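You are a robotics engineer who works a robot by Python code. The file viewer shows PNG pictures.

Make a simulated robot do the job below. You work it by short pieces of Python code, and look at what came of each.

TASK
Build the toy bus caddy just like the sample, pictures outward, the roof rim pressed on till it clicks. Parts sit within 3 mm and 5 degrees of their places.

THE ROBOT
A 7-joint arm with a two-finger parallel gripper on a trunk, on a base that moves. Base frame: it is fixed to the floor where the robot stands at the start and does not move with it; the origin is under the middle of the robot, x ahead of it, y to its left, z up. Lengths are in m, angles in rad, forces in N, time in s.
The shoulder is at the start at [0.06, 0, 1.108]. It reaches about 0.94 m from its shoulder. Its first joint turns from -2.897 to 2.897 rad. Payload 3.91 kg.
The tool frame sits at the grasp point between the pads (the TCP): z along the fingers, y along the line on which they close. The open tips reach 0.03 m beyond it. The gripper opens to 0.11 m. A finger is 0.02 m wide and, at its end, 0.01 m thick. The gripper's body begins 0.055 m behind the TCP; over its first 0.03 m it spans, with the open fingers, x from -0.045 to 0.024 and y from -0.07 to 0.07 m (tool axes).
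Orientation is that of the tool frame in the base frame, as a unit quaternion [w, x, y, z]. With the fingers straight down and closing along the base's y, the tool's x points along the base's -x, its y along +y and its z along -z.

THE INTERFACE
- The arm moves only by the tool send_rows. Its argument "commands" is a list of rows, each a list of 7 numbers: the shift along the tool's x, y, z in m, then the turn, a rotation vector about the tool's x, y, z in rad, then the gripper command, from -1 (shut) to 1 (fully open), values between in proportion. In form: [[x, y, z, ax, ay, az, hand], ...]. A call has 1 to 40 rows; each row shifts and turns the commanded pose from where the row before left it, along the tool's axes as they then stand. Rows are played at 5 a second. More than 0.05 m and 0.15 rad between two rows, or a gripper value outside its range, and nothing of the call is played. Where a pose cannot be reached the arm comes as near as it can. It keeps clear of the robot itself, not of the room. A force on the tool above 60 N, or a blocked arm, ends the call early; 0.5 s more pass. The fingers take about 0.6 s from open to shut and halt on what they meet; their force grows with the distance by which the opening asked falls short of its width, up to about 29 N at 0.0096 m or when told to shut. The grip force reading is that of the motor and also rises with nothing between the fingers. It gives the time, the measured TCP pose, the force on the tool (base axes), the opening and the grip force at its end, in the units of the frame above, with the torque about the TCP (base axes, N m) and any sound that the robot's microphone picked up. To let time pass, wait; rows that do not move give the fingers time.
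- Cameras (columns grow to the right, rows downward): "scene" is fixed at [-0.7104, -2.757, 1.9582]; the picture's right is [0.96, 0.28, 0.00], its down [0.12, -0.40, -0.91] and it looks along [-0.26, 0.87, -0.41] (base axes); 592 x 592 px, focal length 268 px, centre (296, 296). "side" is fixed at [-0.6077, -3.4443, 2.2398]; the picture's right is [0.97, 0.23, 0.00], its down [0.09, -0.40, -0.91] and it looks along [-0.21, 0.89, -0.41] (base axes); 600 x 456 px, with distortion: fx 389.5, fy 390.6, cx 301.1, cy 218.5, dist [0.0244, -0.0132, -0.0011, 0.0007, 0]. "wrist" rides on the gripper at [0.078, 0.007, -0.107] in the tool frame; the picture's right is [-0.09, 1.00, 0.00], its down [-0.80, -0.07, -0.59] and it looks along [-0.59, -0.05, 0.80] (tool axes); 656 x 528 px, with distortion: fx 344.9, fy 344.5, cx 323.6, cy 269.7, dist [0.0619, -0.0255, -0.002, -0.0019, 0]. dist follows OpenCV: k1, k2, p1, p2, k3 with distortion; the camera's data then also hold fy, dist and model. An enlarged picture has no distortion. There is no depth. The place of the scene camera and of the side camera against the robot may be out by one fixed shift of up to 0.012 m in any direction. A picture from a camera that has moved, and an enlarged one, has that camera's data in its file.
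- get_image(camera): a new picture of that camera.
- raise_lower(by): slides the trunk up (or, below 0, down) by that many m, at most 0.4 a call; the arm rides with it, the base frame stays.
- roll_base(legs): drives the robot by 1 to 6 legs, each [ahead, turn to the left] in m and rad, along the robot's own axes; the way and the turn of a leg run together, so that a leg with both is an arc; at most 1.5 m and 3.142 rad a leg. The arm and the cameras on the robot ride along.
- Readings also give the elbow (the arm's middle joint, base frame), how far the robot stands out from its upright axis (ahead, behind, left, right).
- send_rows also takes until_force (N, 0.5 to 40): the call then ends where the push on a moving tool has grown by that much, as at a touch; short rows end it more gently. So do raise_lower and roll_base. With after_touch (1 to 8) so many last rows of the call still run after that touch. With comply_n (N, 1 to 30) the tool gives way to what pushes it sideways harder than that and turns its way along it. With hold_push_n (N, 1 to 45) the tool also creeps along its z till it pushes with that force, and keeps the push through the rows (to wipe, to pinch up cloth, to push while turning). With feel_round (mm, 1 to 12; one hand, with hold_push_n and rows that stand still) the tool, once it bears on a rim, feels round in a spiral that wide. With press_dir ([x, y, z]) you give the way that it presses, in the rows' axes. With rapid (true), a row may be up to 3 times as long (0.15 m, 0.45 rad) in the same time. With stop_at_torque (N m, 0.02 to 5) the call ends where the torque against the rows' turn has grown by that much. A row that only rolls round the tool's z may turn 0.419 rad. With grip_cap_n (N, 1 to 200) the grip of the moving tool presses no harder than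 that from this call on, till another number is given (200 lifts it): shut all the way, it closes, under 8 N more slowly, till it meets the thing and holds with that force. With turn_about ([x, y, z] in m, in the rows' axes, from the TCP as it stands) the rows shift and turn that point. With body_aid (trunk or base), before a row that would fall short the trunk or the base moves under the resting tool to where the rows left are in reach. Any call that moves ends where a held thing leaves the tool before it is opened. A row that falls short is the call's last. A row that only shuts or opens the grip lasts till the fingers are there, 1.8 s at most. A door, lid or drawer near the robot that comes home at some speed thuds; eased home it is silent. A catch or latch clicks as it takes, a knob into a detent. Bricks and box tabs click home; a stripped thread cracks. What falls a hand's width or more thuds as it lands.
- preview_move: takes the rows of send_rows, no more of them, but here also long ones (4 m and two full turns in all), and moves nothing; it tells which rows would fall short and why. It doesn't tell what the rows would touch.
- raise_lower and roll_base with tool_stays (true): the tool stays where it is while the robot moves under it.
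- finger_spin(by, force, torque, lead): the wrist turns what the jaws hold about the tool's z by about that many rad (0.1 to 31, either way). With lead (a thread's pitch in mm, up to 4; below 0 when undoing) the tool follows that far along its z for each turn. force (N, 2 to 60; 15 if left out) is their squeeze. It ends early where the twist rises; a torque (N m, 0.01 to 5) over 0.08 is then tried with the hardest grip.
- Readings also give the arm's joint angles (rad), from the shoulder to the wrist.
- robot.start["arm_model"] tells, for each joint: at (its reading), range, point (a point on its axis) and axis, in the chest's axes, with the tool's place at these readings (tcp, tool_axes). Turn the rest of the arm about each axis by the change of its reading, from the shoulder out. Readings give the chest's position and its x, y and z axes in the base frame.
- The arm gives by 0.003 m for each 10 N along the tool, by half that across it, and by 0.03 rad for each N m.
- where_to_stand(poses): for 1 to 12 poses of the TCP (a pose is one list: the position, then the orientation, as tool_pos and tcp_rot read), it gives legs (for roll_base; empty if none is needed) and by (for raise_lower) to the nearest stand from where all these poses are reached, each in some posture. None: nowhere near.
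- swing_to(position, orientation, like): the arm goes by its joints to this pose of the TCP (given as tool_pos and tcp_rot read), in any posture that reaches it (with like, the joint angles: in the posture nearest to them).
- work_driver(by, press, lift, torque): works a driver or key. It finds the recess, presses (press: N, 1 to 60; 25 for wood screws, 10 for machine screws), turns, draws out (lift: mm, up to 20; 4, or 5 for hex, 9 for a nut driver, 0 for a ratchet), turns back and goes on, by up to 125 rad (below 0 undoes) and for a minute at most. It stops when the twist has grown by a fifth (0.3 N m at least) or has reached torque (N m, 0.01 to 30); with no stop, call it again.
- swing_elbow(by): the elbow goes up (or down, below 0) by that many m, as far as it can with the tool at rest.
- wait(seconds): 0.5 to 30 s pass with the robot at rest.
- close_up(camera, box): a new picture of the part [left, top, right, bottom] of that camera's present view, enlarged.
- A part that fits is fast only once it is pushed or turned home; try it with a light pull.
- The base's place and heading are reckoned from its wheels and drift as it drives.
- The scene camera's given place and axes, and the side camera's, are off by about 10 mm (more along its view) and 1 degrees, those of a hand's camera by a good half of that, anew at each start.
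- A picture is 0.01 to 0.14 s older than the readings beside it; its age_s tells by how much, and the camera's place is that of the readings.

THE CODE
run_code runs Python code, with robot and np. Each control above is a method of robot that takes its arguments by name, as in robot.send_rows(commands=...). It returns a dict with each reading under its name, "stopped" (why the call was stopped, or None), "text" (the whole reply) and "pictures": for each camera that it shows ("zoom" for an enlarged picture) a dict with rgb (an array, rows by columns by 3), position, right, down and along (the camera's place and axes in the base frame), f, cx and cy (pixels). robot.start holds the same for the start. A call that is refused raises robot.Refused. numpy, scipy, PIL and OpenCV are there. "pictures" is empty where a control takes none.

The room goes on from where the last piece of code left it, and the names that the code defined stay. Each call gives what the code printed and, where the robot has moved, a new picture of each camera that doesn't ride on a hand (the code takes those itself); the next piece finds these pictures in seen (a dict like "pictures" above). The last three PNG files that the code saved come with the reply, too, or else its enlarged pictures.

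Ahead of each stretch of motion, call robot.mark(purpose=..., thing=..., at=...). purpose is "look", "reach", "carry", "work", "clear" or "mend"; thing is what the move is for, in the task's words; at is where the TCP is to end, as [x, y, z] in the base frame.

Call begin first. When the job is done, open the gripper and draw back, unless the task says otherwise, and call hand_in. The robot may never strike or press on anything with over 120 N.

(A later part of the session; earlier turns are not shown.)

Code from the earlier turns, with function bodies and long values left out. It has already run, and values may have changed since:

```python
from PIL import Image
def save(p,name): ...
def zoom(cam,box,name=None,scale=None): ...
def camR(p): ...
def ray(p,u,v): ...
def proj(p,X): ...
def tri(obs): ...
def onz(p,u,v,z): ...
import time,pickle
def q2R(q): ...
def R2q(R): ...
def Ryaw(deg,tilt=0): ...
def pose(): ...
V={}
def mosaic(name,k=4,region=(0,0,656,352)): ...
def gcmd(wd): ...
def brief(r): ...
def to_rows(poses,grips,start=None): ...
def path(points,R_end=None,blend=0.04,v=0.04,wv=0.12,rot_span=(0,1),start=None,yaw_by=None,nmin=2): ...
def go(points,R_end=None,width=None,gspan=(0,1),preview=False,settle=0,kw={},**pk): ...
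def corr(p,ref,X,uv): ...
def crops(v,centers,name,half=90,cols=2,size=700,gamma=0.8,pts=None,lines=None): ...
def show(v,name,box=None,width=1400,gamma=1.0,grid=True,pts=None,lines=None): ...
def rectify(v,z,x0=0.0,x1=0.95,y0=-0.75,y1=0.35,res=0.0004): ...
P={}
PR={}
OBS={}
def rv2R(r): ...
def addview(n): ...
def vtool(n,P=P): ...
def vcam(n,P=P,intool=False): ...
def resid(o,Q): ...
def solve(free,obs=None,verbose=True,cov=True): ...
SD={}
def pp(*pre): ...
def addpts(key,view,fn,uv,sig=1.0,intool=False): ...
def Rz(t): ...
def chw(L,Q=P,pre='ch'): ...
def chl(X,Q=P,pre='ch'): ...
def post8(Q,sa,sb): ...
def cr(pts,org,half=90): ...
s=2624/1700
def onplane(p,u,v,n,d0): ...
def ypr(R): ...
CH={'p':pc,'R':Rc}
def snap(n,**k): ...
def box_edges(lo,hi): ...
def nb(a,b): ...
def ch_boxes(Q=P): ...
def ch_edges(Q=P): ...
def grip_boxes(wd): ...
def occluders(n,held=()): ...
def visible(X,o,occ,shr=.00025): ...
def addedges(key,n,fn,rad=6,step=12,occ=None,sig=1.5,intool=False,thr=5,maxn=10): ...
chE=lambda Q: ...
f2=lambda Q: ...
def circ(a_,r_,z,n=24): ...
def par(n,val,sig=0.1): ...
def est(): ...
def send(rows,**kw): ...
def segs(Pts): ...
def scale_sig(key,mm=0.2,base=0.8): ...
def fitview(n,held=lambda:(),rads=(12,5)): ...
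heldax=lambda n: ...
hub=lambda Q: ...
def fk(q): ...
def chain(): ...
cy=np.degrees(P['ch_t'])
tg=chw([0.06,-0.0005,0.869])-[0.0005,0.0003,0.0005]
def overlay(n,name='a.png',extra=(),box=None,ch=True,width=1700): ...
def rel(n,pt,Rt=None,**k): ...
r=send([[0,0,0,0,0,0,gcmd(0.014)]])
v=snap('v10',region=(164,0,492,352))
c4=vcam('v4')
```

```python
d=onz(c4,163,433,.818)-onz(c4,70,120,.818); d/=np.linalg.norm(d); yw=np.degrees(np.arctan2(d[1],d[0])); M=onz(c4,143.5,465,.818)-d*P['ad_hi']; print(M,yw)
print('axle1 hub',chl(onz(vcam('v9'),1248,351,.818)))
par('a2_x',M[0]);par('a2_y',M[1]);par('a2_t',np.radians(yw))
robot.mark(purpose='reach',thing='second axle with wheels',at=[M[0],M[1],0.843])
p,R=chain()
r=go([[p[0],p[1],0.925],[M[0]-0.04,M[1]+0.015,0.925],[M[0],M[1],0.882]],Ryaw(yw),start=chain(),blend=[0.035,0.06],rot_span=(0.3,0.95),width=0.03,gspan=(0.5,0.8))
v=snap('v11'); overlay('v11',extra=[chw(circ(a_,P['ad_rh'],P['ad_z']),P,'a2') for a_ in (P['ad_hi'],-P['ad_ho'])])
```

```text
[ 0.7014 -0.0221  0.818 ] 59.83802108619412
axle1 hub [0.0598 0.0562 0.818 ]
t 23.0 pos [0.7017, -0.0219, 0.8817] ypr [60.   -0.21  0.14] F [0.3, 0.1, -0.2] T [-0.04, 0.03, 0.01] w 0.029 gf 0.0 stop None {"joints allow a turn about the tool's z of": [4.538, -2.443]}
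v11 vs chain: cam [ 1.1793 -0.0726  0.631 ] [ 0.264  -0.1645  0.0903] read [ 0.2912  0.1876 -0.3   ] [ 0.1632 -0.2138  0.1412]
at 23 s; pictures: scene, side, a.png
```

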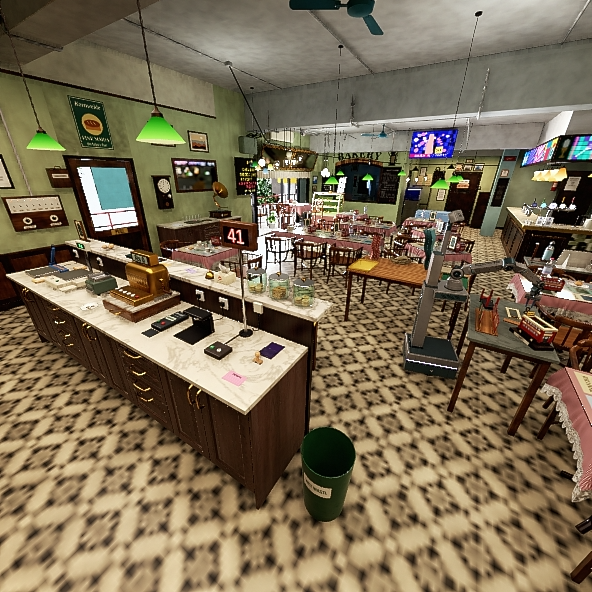

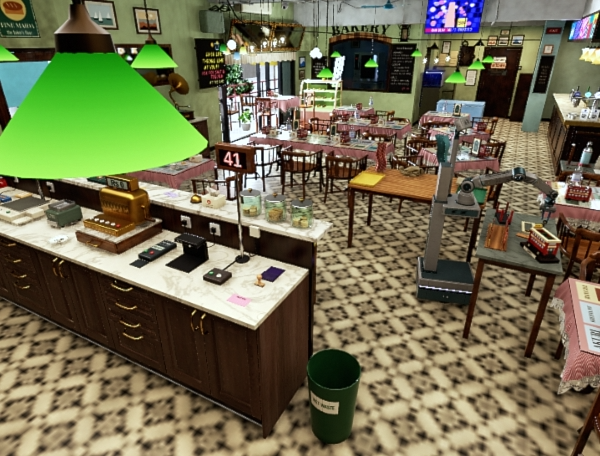

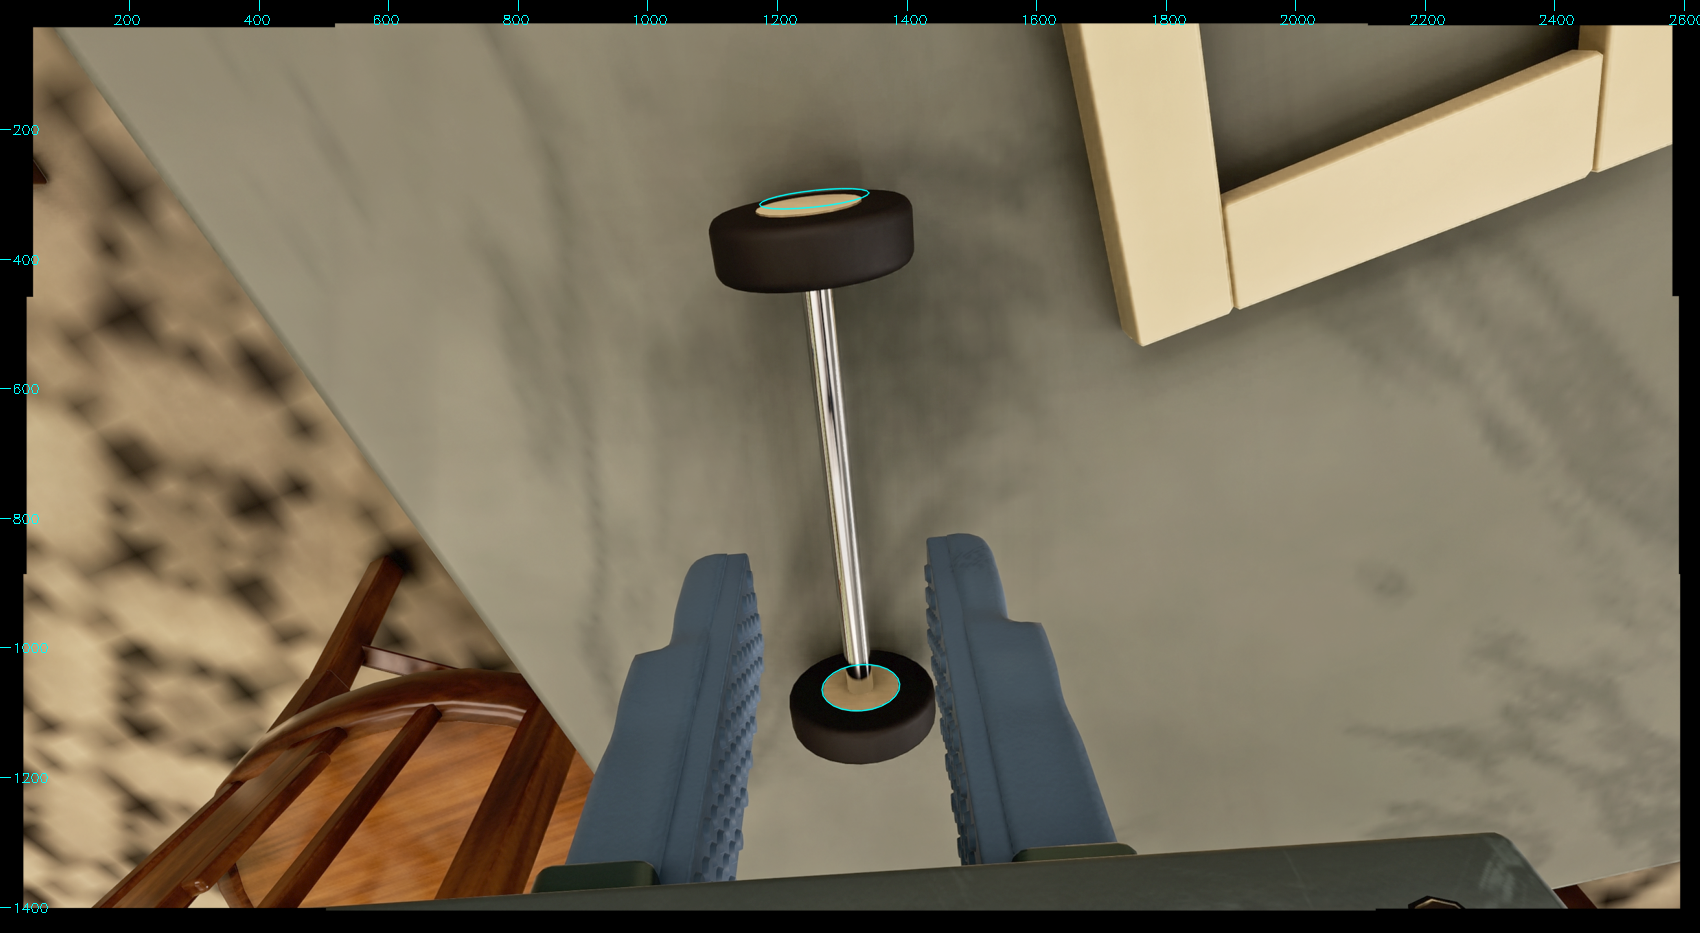

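```python
addpts('v11a2','v11',lambda Q:chw([[Q['ad_hi'],0,Q['ad_z']],[-Q['ad_ho'],0,Q['ad_z']]],Q,'a2'),np.array([(860.5,687),(809,205.5)])*s,2)
solve(['a2_','v11_'],['v11a2','v2a2','v4a2']); pp('a2','v11')
tgt=[P['a2_x'],P['a2_y'],0.843]
r=rel('v11',tgt,Ryaw(np.degrees(P['a2_t'])),v=0.016,width=0.02)
r=send([[0,0,0,0,0,0,-1]])
assert 0.003<r['grip_width']<0.007
robot.mark(purpose='carry',thing='second axle with wheels',at=list(chw([-0.06,0,0.857])))
p,R=chain()
r=go([[p[0],p[1],0.90],chw([-0.045,-0.10,0.905]),chw([-0.06,-0.0005,0.90]),chw([-0.06,-0.0005,0.882])],Ryaw(cy-90),start=chain(),v=0.035,blend=[0.04,0.05,0.015],rot_span=(0.08,0.55))
v=snap('v12'); fitview('v12',heldax('v12'),rads=(25,12,5)); overlay('v12'); crops(v,[(1240,380)],'b.png',half=170,cols=1)
```

```text
rms px {'v11a2': 2.61, 'v2a2': 0.84, 'v4a2': 0.94}
a2_x=701.70(0.27)  a2_y=-22.16(0.20)  a2_t=1053.72(3.58)
v11_x=-0.31(0.30)  v11_y=-0.40(0.28)  v11_z=0.12(0.36)  v11_rx=-0.16(1.47)  v11_ry=0.16(1.48)  v11_rz=0.04(1.49)
t 24.1 pos [0.7019, -0.0204, 0.8427] ypr [60.    0.11 -0.2 ] F [0.7, -0.8, -0.2] T [0.02, 0.03, 0.01] w 0.02 gf 0.1 stop None {"joints allow a turn about the tool's z of": [4.538, -2.443]}
t 24.7 pos [0.702, -0.0204, 0.8425] ypr [60.51  0.12 -0.2 ] F [-0.1, -0.1, 0.0] T [-0.02, 0.02, 0.0] w 0.0046 gf 29.1 stop None {'mean force': [-0.04, -0.12, 0.15], "joints allow a turn about the tool's z of": [4.538, -2.443]}
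t 28.6 pos [0.3942, -0.0293, 0.8824] ypr [-2.41  0.11 -0.12] F [-1.1, 0.0, -0.6] T [0.04, -0.03, -0.02] w 0.0046 gf 29.0 stop None {"joints allow a turn about the tool's z of": [4.189, -4.189]}
v12 vs chain: cam [-0.151  -2.2664  0.9936] [ 0.1513  0.1726 -0.1108] read [-0.2977 -0.8736  0.4   ] [ 0.1271  0.1121 -0.1169]
rms px {'v12ch': 0.93}
v12_x=0.12(0.05)  v12_y=0.72(0.05)  v12_z=-0.06(0.09)  v12_rx=1.49(0.71)  v12_ry=2.37(0.58)  v12_rz=0.62(0.42)
212 tool in chassis [-60.8543  -0.4379 882.6354] ypr [-89.8252   0.2814  -0.0344] vs chain [-0.0998 -0.8507  0.6354] [ 0.1748  0.2814 -0.0344]
at 29 s; pictures: scene, side, a.png, b.png
```

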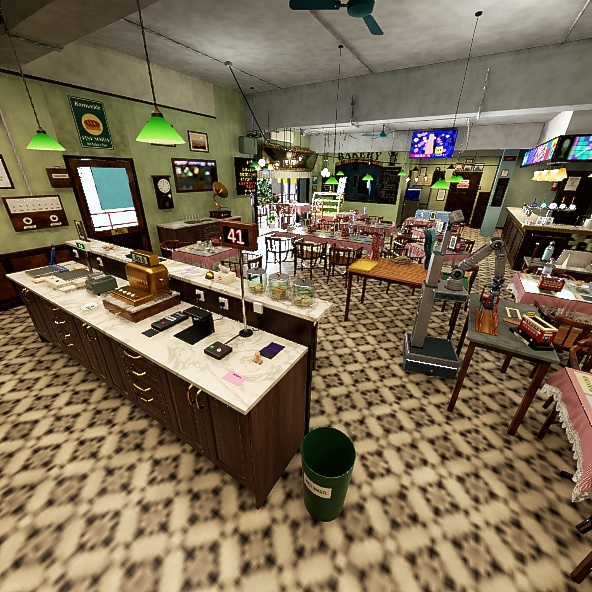

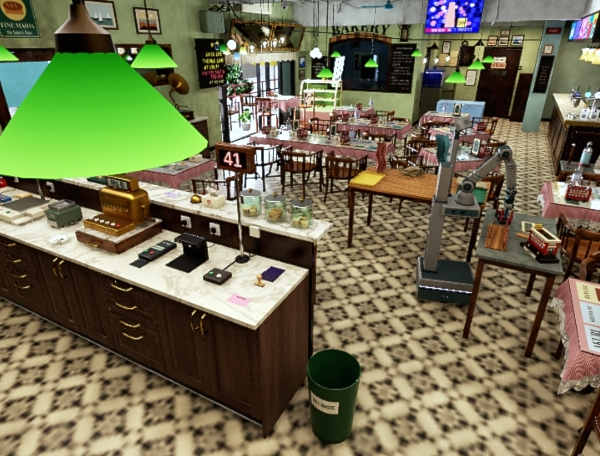

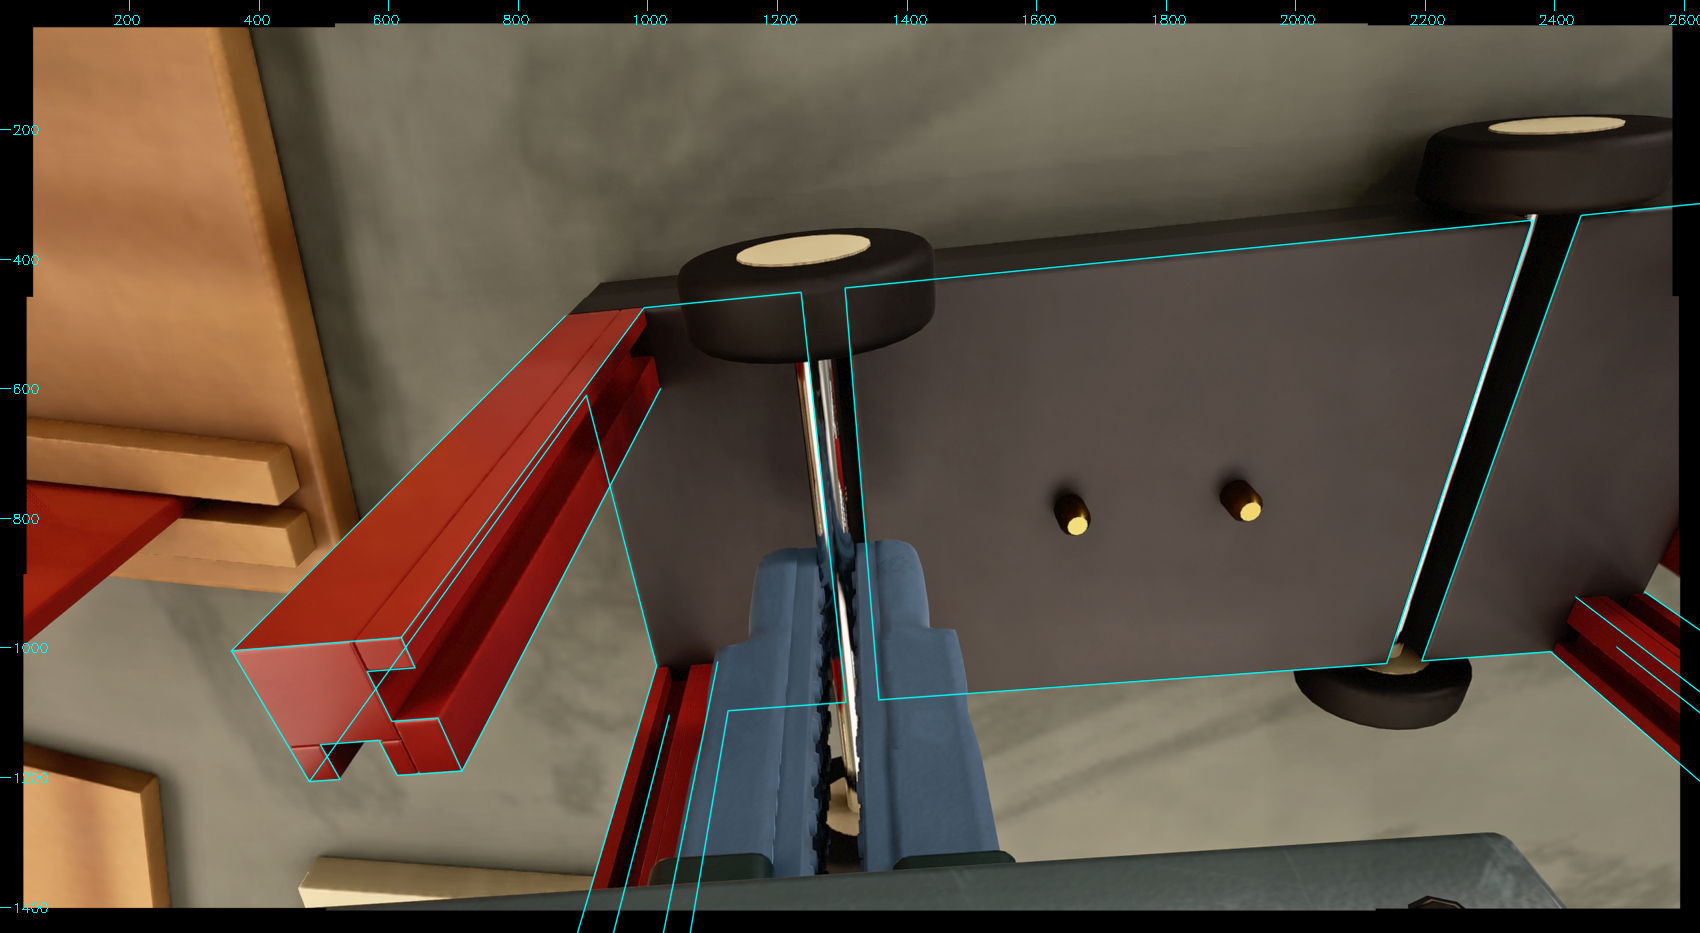

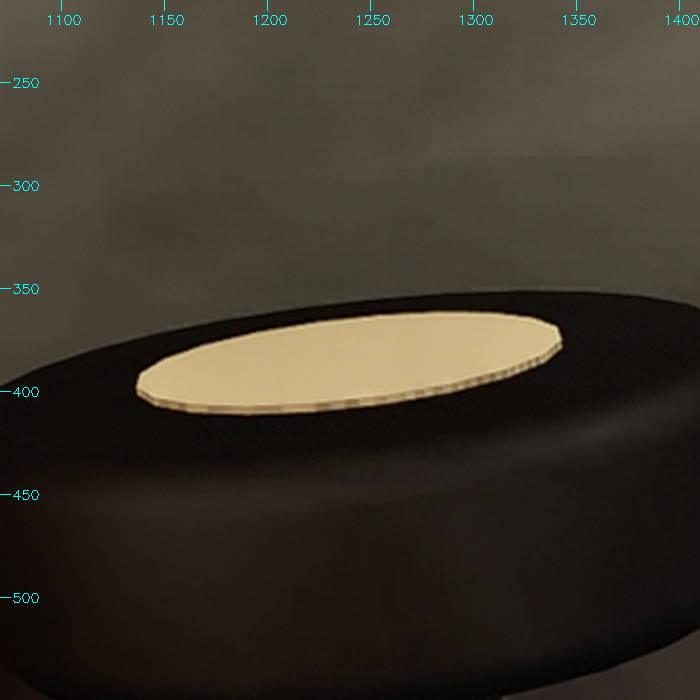

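```python
def shift(n,pts,dR=None,**k):
    p,R=vtool(n); cp,cR=V[n]['chp'],V[n]['chR']; pts=[pts] if np.ndim(pts)==1 else pts
    return go([cp+(np.array(x)-p) for x in pts],cR if dR is None else dR@cR,start=chain(),**k)
r=shift('v12',[chw([-0.0602,0.0001,0.872]),chw([-0.0602,0.0001,0.8563])],v=0.005,blend=0.002,kw=dict(until_force=4))
v=snap('v13'); fitview('v13',heldax('v13'),rads=(25,12,5)); overlay('v13')
```

```text
t 30.3 pos [0.395, -0.028, 0.8568] ypr [-2.41  0.11 -0.12] F [-0.2, 0.6, -1.4] T [0.0, 0.01, 0.0] w 0.0046 gf 29.0 stop None {"joints allow a turn about the tool's z of": [4.189, -4.189]}
v13 vs chain: cam [ 1.0539 -0.2027  1.6136] [ 0.1338  0.1765 -0.0229] read [ 1.0108 -0.2511  1.1354] [ 0.1271  0.1121 -0.1169]
rms px {'v13ch': 1.11}
v13_x=-1.15(0.06)  v13_y=-0.45(0.06)  v13_z=0.08(0.09)  v13_rx=0.33(0.86)  v13_ry=0.87(0.75)  v13_rz=-0.00(0.55)
119 tool in chassis [-60.0239   0.1273 857.1152] ypr [-89.8698   0.1949  -0.0534] vs chain [-0.1193 -0.6736  1.4507] [ 0.1302  0.1949 -0.0534]
at 30 s; pictures: scene, side, a.png
```

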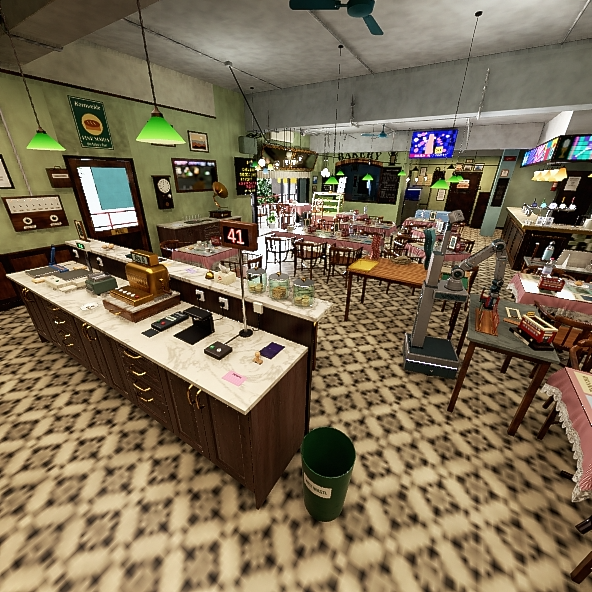

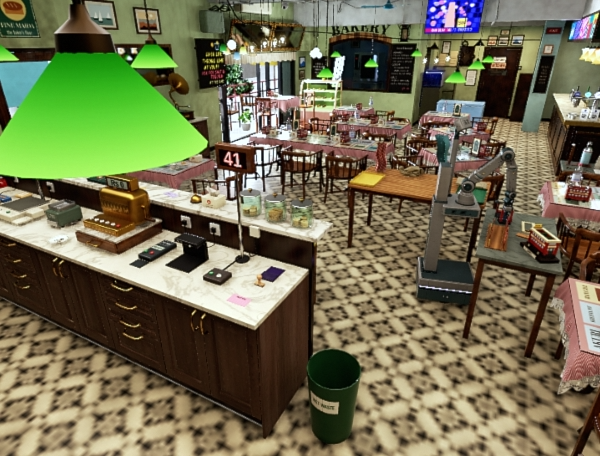

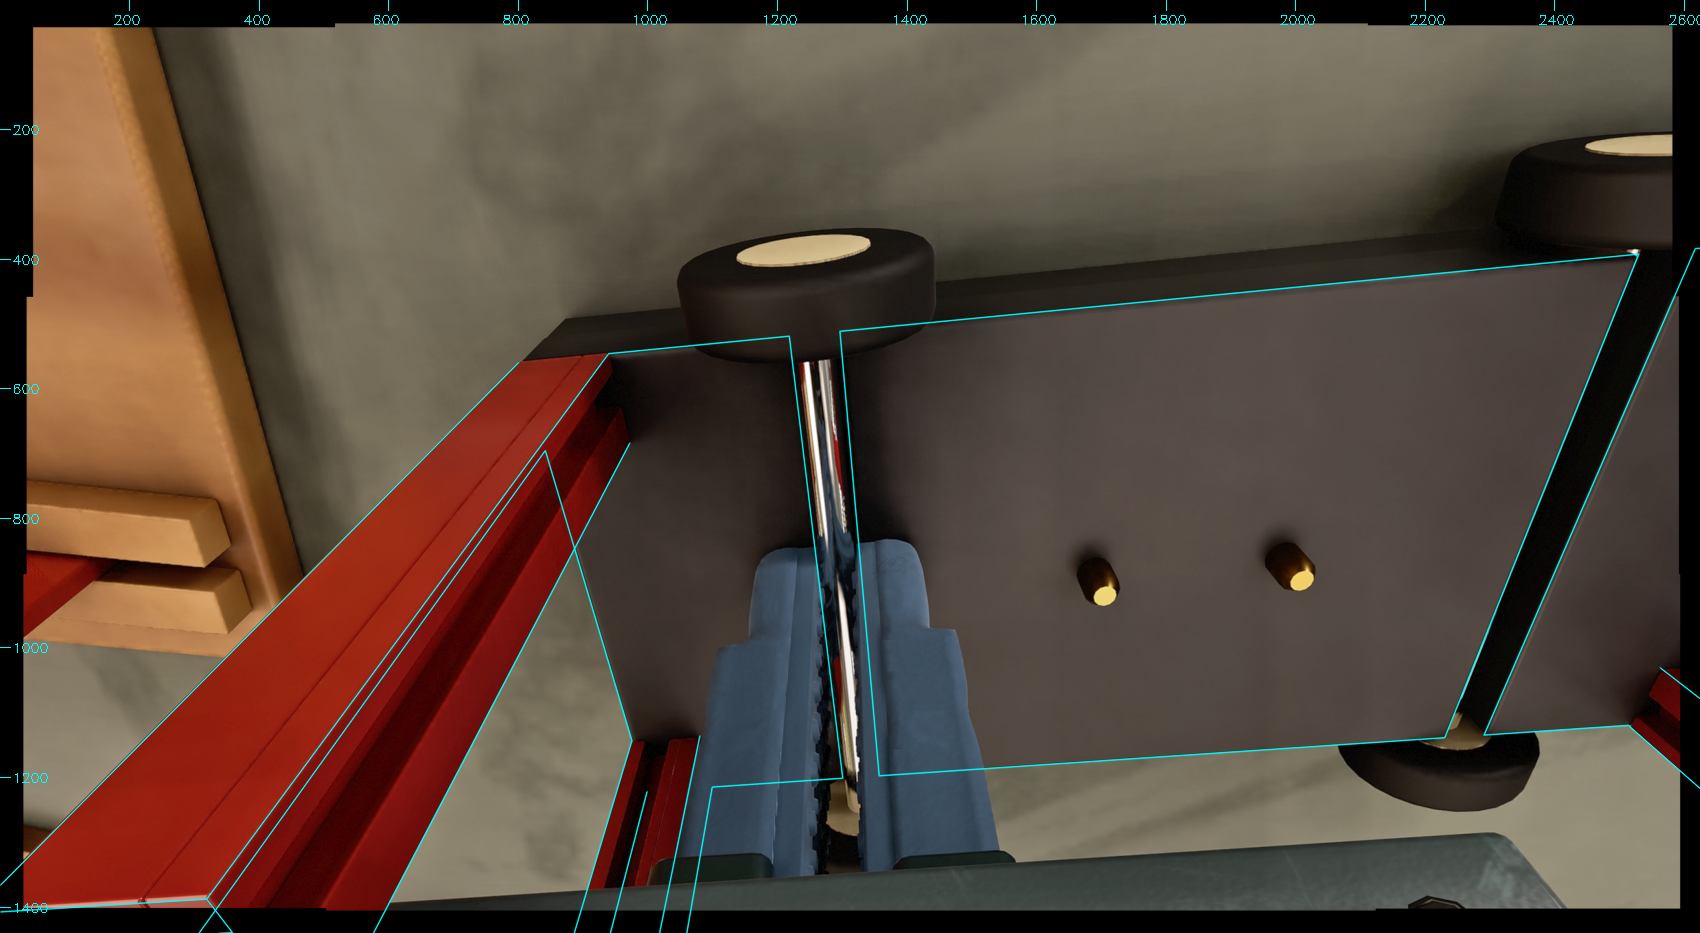

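```python
robot.mark(purpose='clear',thing='second axle with wheels',at=list(chw([-0.06,0,0.857])))
r=send([[0,0,0,0,0,0,gcmd(0.014)]])
Image.fromarray(robot.close_up(camera='wrist',box=[130,30,520,345])['pictures']['zoom']['rgb']).save('w.png')
c2,c3=vcam('v2'),vcam('v3')
cs=np.array([tri([(c2,a_[0]*s,a_[1]*s),(c3,b_[0]*s,b_[1]*s)])[0] for a_,b_ in [((835,508),(97,444)),((965,526),(261,499)),((893,814),(245,799)),((791,803),(118,766))]])
M=cs.mean(0); d=cs[2]+cs[3]-cs[0]-cs[1]; yw=np.degrees(np.arctan2(d[1],d[0])); print(M,yw)
par('st_x',M[0]);par('st_y',M[1]);par('st_t',np.radians(yw))
for n,val in dict(L=.0875,W=.029,z=M[2],r=.0038).items(): par('sd_'+n,val)
def hcirc(x,y,z,r_,n=12): t=np.linspace(0,2*np.pi,n+1); r_=r_/np.cos(np.pi/n); return np.c_[x+r_*np.cos(t),y+r_*np.sin(t),np.full(n+1,z)]
def rect(L,W,z,x=0,y=0): return segs(np.array([[x+L,y+W,z],[x-L,y+W,z],[x-L,y-W,z],[x+L,y-W,z],[x+L,y+W,z]]))
def st_edges(Q,z): return np.vstack([rect(Q['sd_L'],Q['sd_W'],z)]+[segs(hcirc(a_,0,z,Q['sd_r'])) for a_ in (-.016,.016)])
stE=lambda Q:chw(st_edges(Q,Q['sd_z']),Q,'st')
robot.mark(purpose='reach',thing='floor strip',at=[M[0],M[1],0.832])
p,R=chain()
r=go([[p[0],p[1],0.99],[M[0]-0.02,M[1]+0.04,0.97],[M[0],M[1],0.88]],Ryaw(yw),start=chain(),blend=[0.06,0.07],rot_span=(0.3,0.9),width=0.08,gspan=(0.45,0.8))
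v=snap('v14'); overlay('v14',extra=stE(P))
```

```text
t 30.9 pos [0.395, -0.028, 0.8567] ypr [-2.41  0.    0.  ] F [0.1, 0.3, 0.4] T [0.01, -0.04, 0.04] w 0.0138 gf 0.0 stop None {'mean force': [0.16, -0.32, -0.09], "joints allow a turn about the tool's z of": [4.189, -4.189]}
[ 0.5192 -0.3     0.808 ] -28.750933105266657
t 34.0 pos [0.5201, -0.2999, 0.8801] ypr [-28.49   0.08  -0.14] F [-0.1, 0.4, 0.1] T [0.03, 0.02, -0.01] w 0.0799 gf 0.0 stop None {"joints allow a turn about the tool's z of": [3.84, -3.665]}
v14 vs chain: cam [ 0.7651 -0.1705 -0.6636] [ 0.387   0.0646 -0.0749] read [0.8796 0.1318 0.1   ] [ 0.2613  0.0829 -0.1393]
at 34 s; pictures: scene, side, w.png, a.png
```

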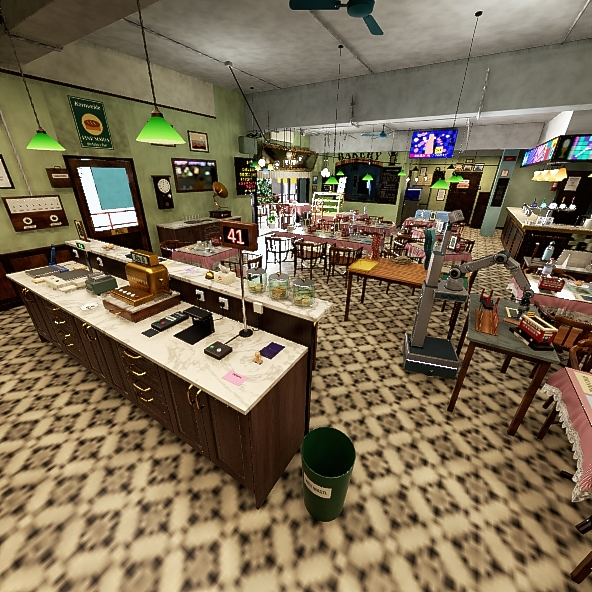

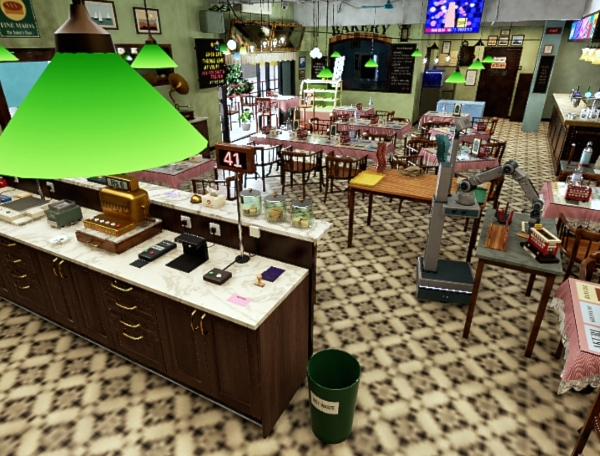

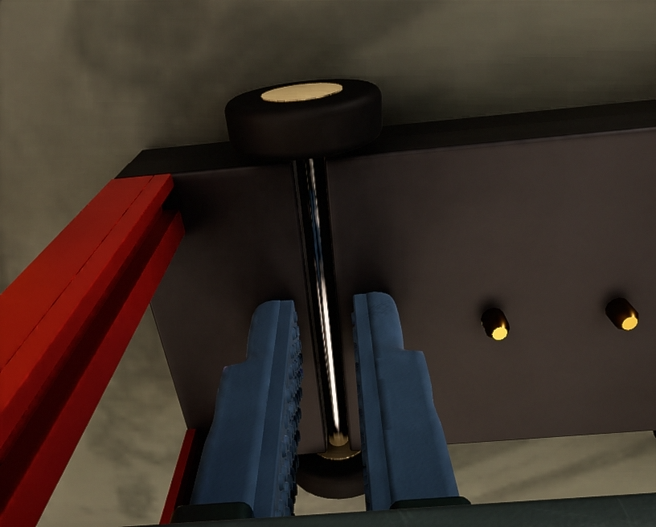

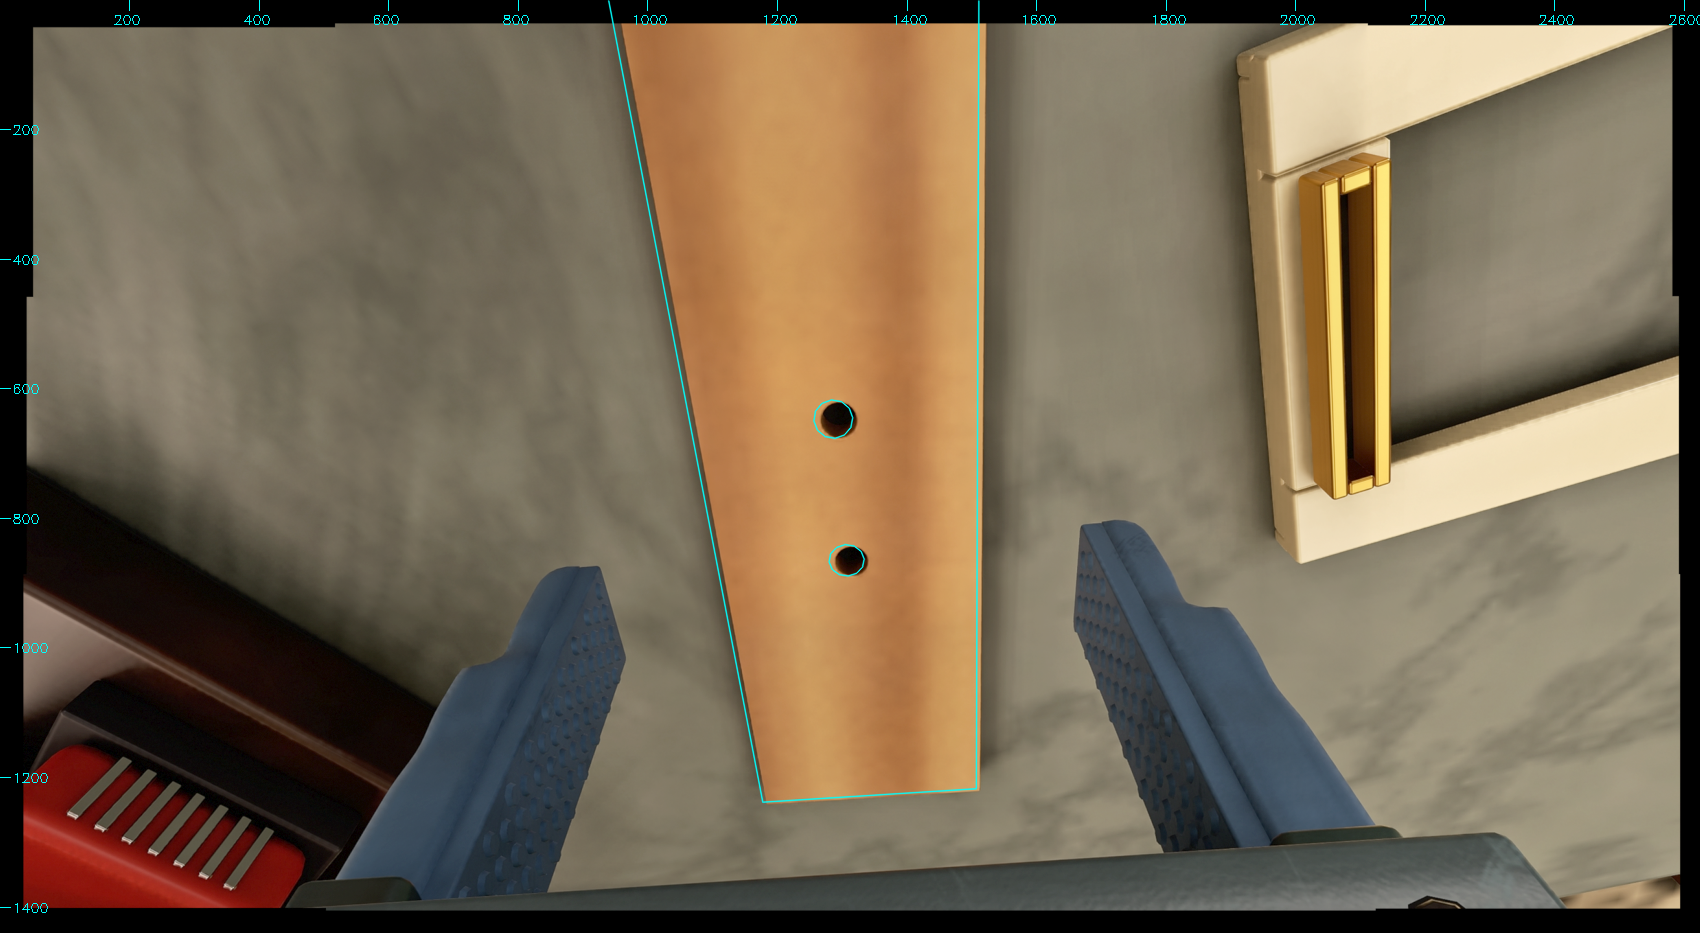

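```python
class Spy(dict):
    def __init__(s_,d): super().__init__(d); s_.used=set()
    def __getitem__(s_,k): s_.used.add(k); return super().__getitem__(k)
def solve(free=None,obs=None,verbose=True,iters=12,fixed=()):
    ob={k:OBS[k] for k in (obs if obs is not None else OBS) if k in OBS}; dep={}
    mt=lambda n,L:any(n==f or (f.endswith('_') and n.startswith(f)) for f in L)
    for k,o in ob.items():
        S=Spy(P); resid(o,S); dep[k]=[n for n in S.used if (free is None or mt(n,free)) and not mt(n,fixed)]
    names=sorted({n for d in dep.values() for n in d}); ix={n:i for i,n in enumerate(names)}
    for it in range(iters):
        H=np.diag([1/PR[n][1]**2 for n in names]); g=np.array([(P[n]-PR[n][0])/PR[n][1]**2 for n in names])
        for k,o in ob.items():
            if not dep[k]: continue
            r0=resid(o,P); J=np.zeros((len(r0),len(dep[k])))
            for j,n in enumerate(dep[k]):
                x=P[n]; P[n]=x+1e-6; J[:,j]=(resid(o,P)-r0)/1e-6; P[n]=x
            c_=max(1.5,1.5*np.median(np.abs(r0))); wt=1/(1+(r0/c_)**2)*o.get('w',1); ii=[ix[n] for n in dep[k]]
            H[np.ix_(ii,ii)]+=J.T@(J*wt[:,None]); g[ii]+=J.T@(wt*r0)
        dx=-np.linalg.solve(H,g)
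        for n,d in zip(names,dx): P[n]+=d
        if np.abs(dx).max()<3e-6: break
    SD.update(zip(names,np.sqrt(np.diag(np.linalg.inv(H)))))
    if verbose: print('rms px',{k:round(float(np.sqrt(np.mean((resid(o,P)*o['sig'])**2))),2) for k,o in ob.items()})
def fitobj(tag,views,fn,free,rads=(14,7,4),own=lambda:[],mm=0.2,also=(),maxn=10):
    for rad in rads:
        ks=[]
        for n in views:
            if addedges(n+tag,n,fn,rad=rad,occ=occluders(n,own()),maxn=maxn): scale_sig(n+tag,mm); ks.append(n+tag)
        solve(free,ks+list(also),verbose=rad==rads[-1])
fitobj('st',['v2','v3'],stE,['st_','sd_'],rads=(5,3)); fitobj('st',['v14'],stE,['v14_'])
c2,c3=vcam('v2'),vcam('v3')
for a_,b_ in [((1050,580),(366,582)),((1558,529),(887,645)),((1492,702),(853,805)),((1047,743),(400,757)),((1487,570),(838,674))]: print(tri([(c2,a_[0]*s,a_[1]*s),(c3,b_[0]*s,b_[1]*s)]))
t0=time.time(); solve(); print(time.time()-t0); pp('he','cd','ch','z0','st','sd','v14','v2_','v3_')
c14=vcam('v14')
for a_,b_ in [((1323,183),(1064,622)),((1389,158),(1086,621)),((1390,482),(1081,722)),((1334,499),(1061,724))]: print(tri([(c14,a_[0]*s,a_[1]*s),(vcam('v2'),b_[0]*s,b_[1]*s)]))
crops(V['v14'],[(2050,240),(2060,760),(1290,650),(V['v2'],1660,1030)],'a.png',half=130)
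```

```text
rms px {'v2st': 0.25, 'v3st': 0.25}
rms px {'v14st': 0.94}
(array([ 0.4937, -0.2039,  0.8115]), [0.0002, 0.0002])
(array([0.5452, 0.0082, 0.8117]), [0.0005, 0.0005])
(array([ 0.636 , -0.0143,  0.8134]), [0.0, 0.0])
(array([ 0.5864, -0.2261,  0.812 ]), [0.0001, 0.0001])
(array([ 0.5633, -0.0149,  0.8036]), [0.0002, 0.0002])
rms px {'v3posts': 0.49, 'v2posts': 0.46, 'v2base': 0.96, 'v3top': 1.06, 'fing': 0.53, 'v2ch': 0.51, 'v3ch': 0.77, 'v4p': 1.53, 'v2a2': 0.38, 'v4a2': 0.08, 'v5p': 2.92, 'v7ch': 1.0, 'v7peg': 0.69, 'v5hub': 1.89, 'v8ch': 1.19, 'v9ch': 1.19, 'v11a2': 1.08, 'v12ch': 0.85, 'v13ch': 1.09, 'v2st': 0.17, 'v3st': 0.15, 'v14st': 0.27}
0.4686009883880615
he_x=0.51(0.24)  he_y=0.71(0.14)  he_z=1.29(0.63)  he_rx=1.85(0.60)  he_ry=-6.01(0.64)  he_rz=4.90(0.85)  he_f=-2.20(0.56)
cd_La=105.00(0.09)  cd_Lb=43.87(0.04)  cd_c=9.78(0.03)  cd_d=4.00(0.03)  cd_s1=2.84(0.04)  cd_s2=7.93(0.04)  cd_e1=2.78(0.04)  cd_e2=7.96(0.04)  cd_zt=930.54(0.64)  cd_zc=825.21(0.65)  cd_g1=56.34(0.06)  cd_g2=63.87(0.06)  cd_pa=16.02(0.14)  cd_pz=833.53(0.70)  cd_zg=813.82(0.71)
ch_x=397.15(0.24)  ch_y=31.69(0.15)  ch_t=1527.62(0.79)
z0=800.00(0.71)
st_x=519.75(0.38)  st_y=-299.91(0.28)  st_t=-501.32(1.09)
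sd_L=87.99(0.11)  sd_W=28.94(0.05)  sd_z=807.82(0.69)  sd_r=3.61(0.05)
v14_x=-0.32(0.28)  v14_y=-0.61(0.27)  v14_z=-0.01(0.26)  v14_rx=-0.52(1.40)  v14_ry=0.34(1.30)  v14_rz=0.77(1.02)
v2_x=0.64(0.24)  v2_y=0.53(0.25)  v2_z=-0.42(0.21)  v2_rx=-1.64(0.74)  v2_ry=0.12(0.67)  v2_rz=-0.95(0.63)
v3_x=-0.15(0.14)  v3_y=0.01(0.15)  v3_z=-0.22(0.18)  v3_rx=-1.09(0.67)  v3_ry=-0.00(0.64)  v3_rz=0.84(0.55)
(array([ 0.5141, -0.2025,  0.8178]), [0.0003, 0.0003])
(array([ 0.5159, -0.1932,  0.8194]), [0.0002, 0.0002])
(array([ 0.5715, -0.2071,  0.8211]), [0.0001, 0.0001])
(array([ 0.5704, -0.2166,  0.8196]), [0.0001, 0.0001])
at 34 s; pictures: a.png
```

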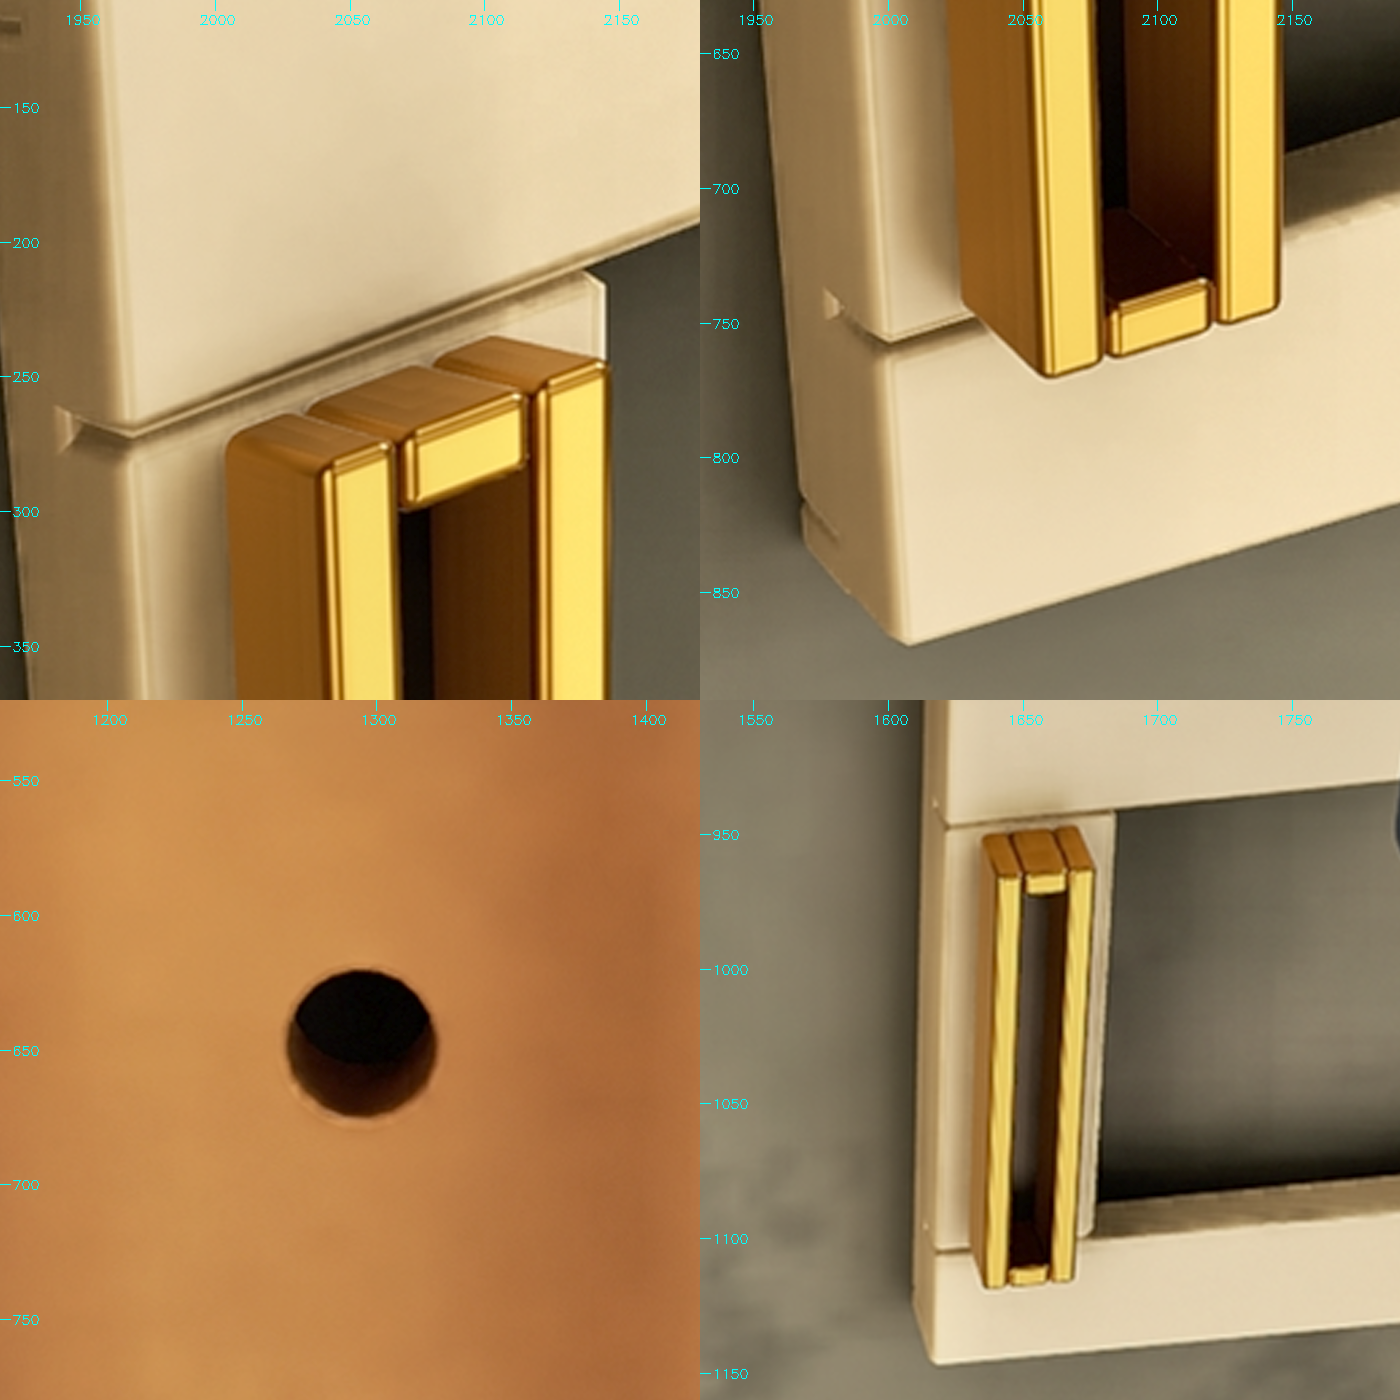

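```python
cy=np.degrees(P['ch_t'])
tgt=[P['st_x'],P['st_y'],0.8325]
r=rel('v14',tgt,Ryaw(np.degrees(P['st_t'])),v=0.014,width=0.072)
r=send([[0,0,0,0,0,0,-1]])
assert 0.053<r['grip_width']<0.06
pg_=est()
robot.mark(purpose='carry',thing='floor strip',at=list(chw([0,0,0.857])))
p,R=chain()
r=go([[p[0],p[1],0.93],chw([-0.19,-0.11,1.0]),chw([0,0,1.005]),chw([0,0,0.972])],Ryaw(cy-180),start=chain(),v=0.038,blend=[0.06,0.06,0.025],rot_span=(0.15,0.8))
v=snap('v15')
heldst=lambda n:(lambda:[(*vtool(n),[nb([-.091,-.031,.022],[.091,.031,.034])])])
fitview('v15',heldst('v15'),rads=(25,12,5)); overlay('v15'); print(r['joint angles'])
```

```text
t 35.6 pos [0.5205, -0.2988, 0.8344] ypr [-29.07  -0.16   0.28] F [-1.0, -0.7, 0.2] T [-0.03, 0.02, 0.01] w 0.0712 gf 0.0 stop None {"joints allow a turn about the tool's z of": [3.84, -3.665]}
t 36.5 pos [0.5189, -0.2992, 0.8327] ypr [-29.07  -0.16   0.28] F [0.0, 0.1, 0.1] T [-0.01, 0.03, 0.0] w 0.0571 gf 29.0 stop None {'mean force': [0.43, 0.07, 0.1], "joints allow a turn about the tool's z of": [3.84, -3.665]}
t 40.2 pos [0.3969, 0.0316, 0.9719] ypr [-92.27   0.     0.  ] F [0.1, -0.1, -0.5] T [0.02, -0.01, -0.02] w 0.0571 gf 29.4 stop None {"joints allow a turn about the tool's z of": [2.443, -5.76]}
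v15 vs chain: cam [-0.2897 -2.6244  0.4531] [ 0.2023 -0.0231 -0.0484] read [-0.2488 -0.0875 -0.1   ] [0.2049 0.     0.    ]
rms px {'v15ch': 0.38}
v15_x=-0.01(0.18)  v15_y=0.20(0.32)  v15_z=-0.00(0.40)  v15_rx=0.17(1.48)  v15_ry=0.06(1.43)  v15_rz=-0.04(1.41)
10 tool in chassis [ -1.1713   0.2274 972.1765] ypr [-179.7988   -0.002    -0.0282] vs chain [-0.2777 -1.1604  0.1765] [ 0.2012 -0.002  -0.0282]
[-0.049, 0.267, 0.045, 2.372, -0.023, 0.504, 1.724]
at 40 s; pictures: scene, side, a.png
```

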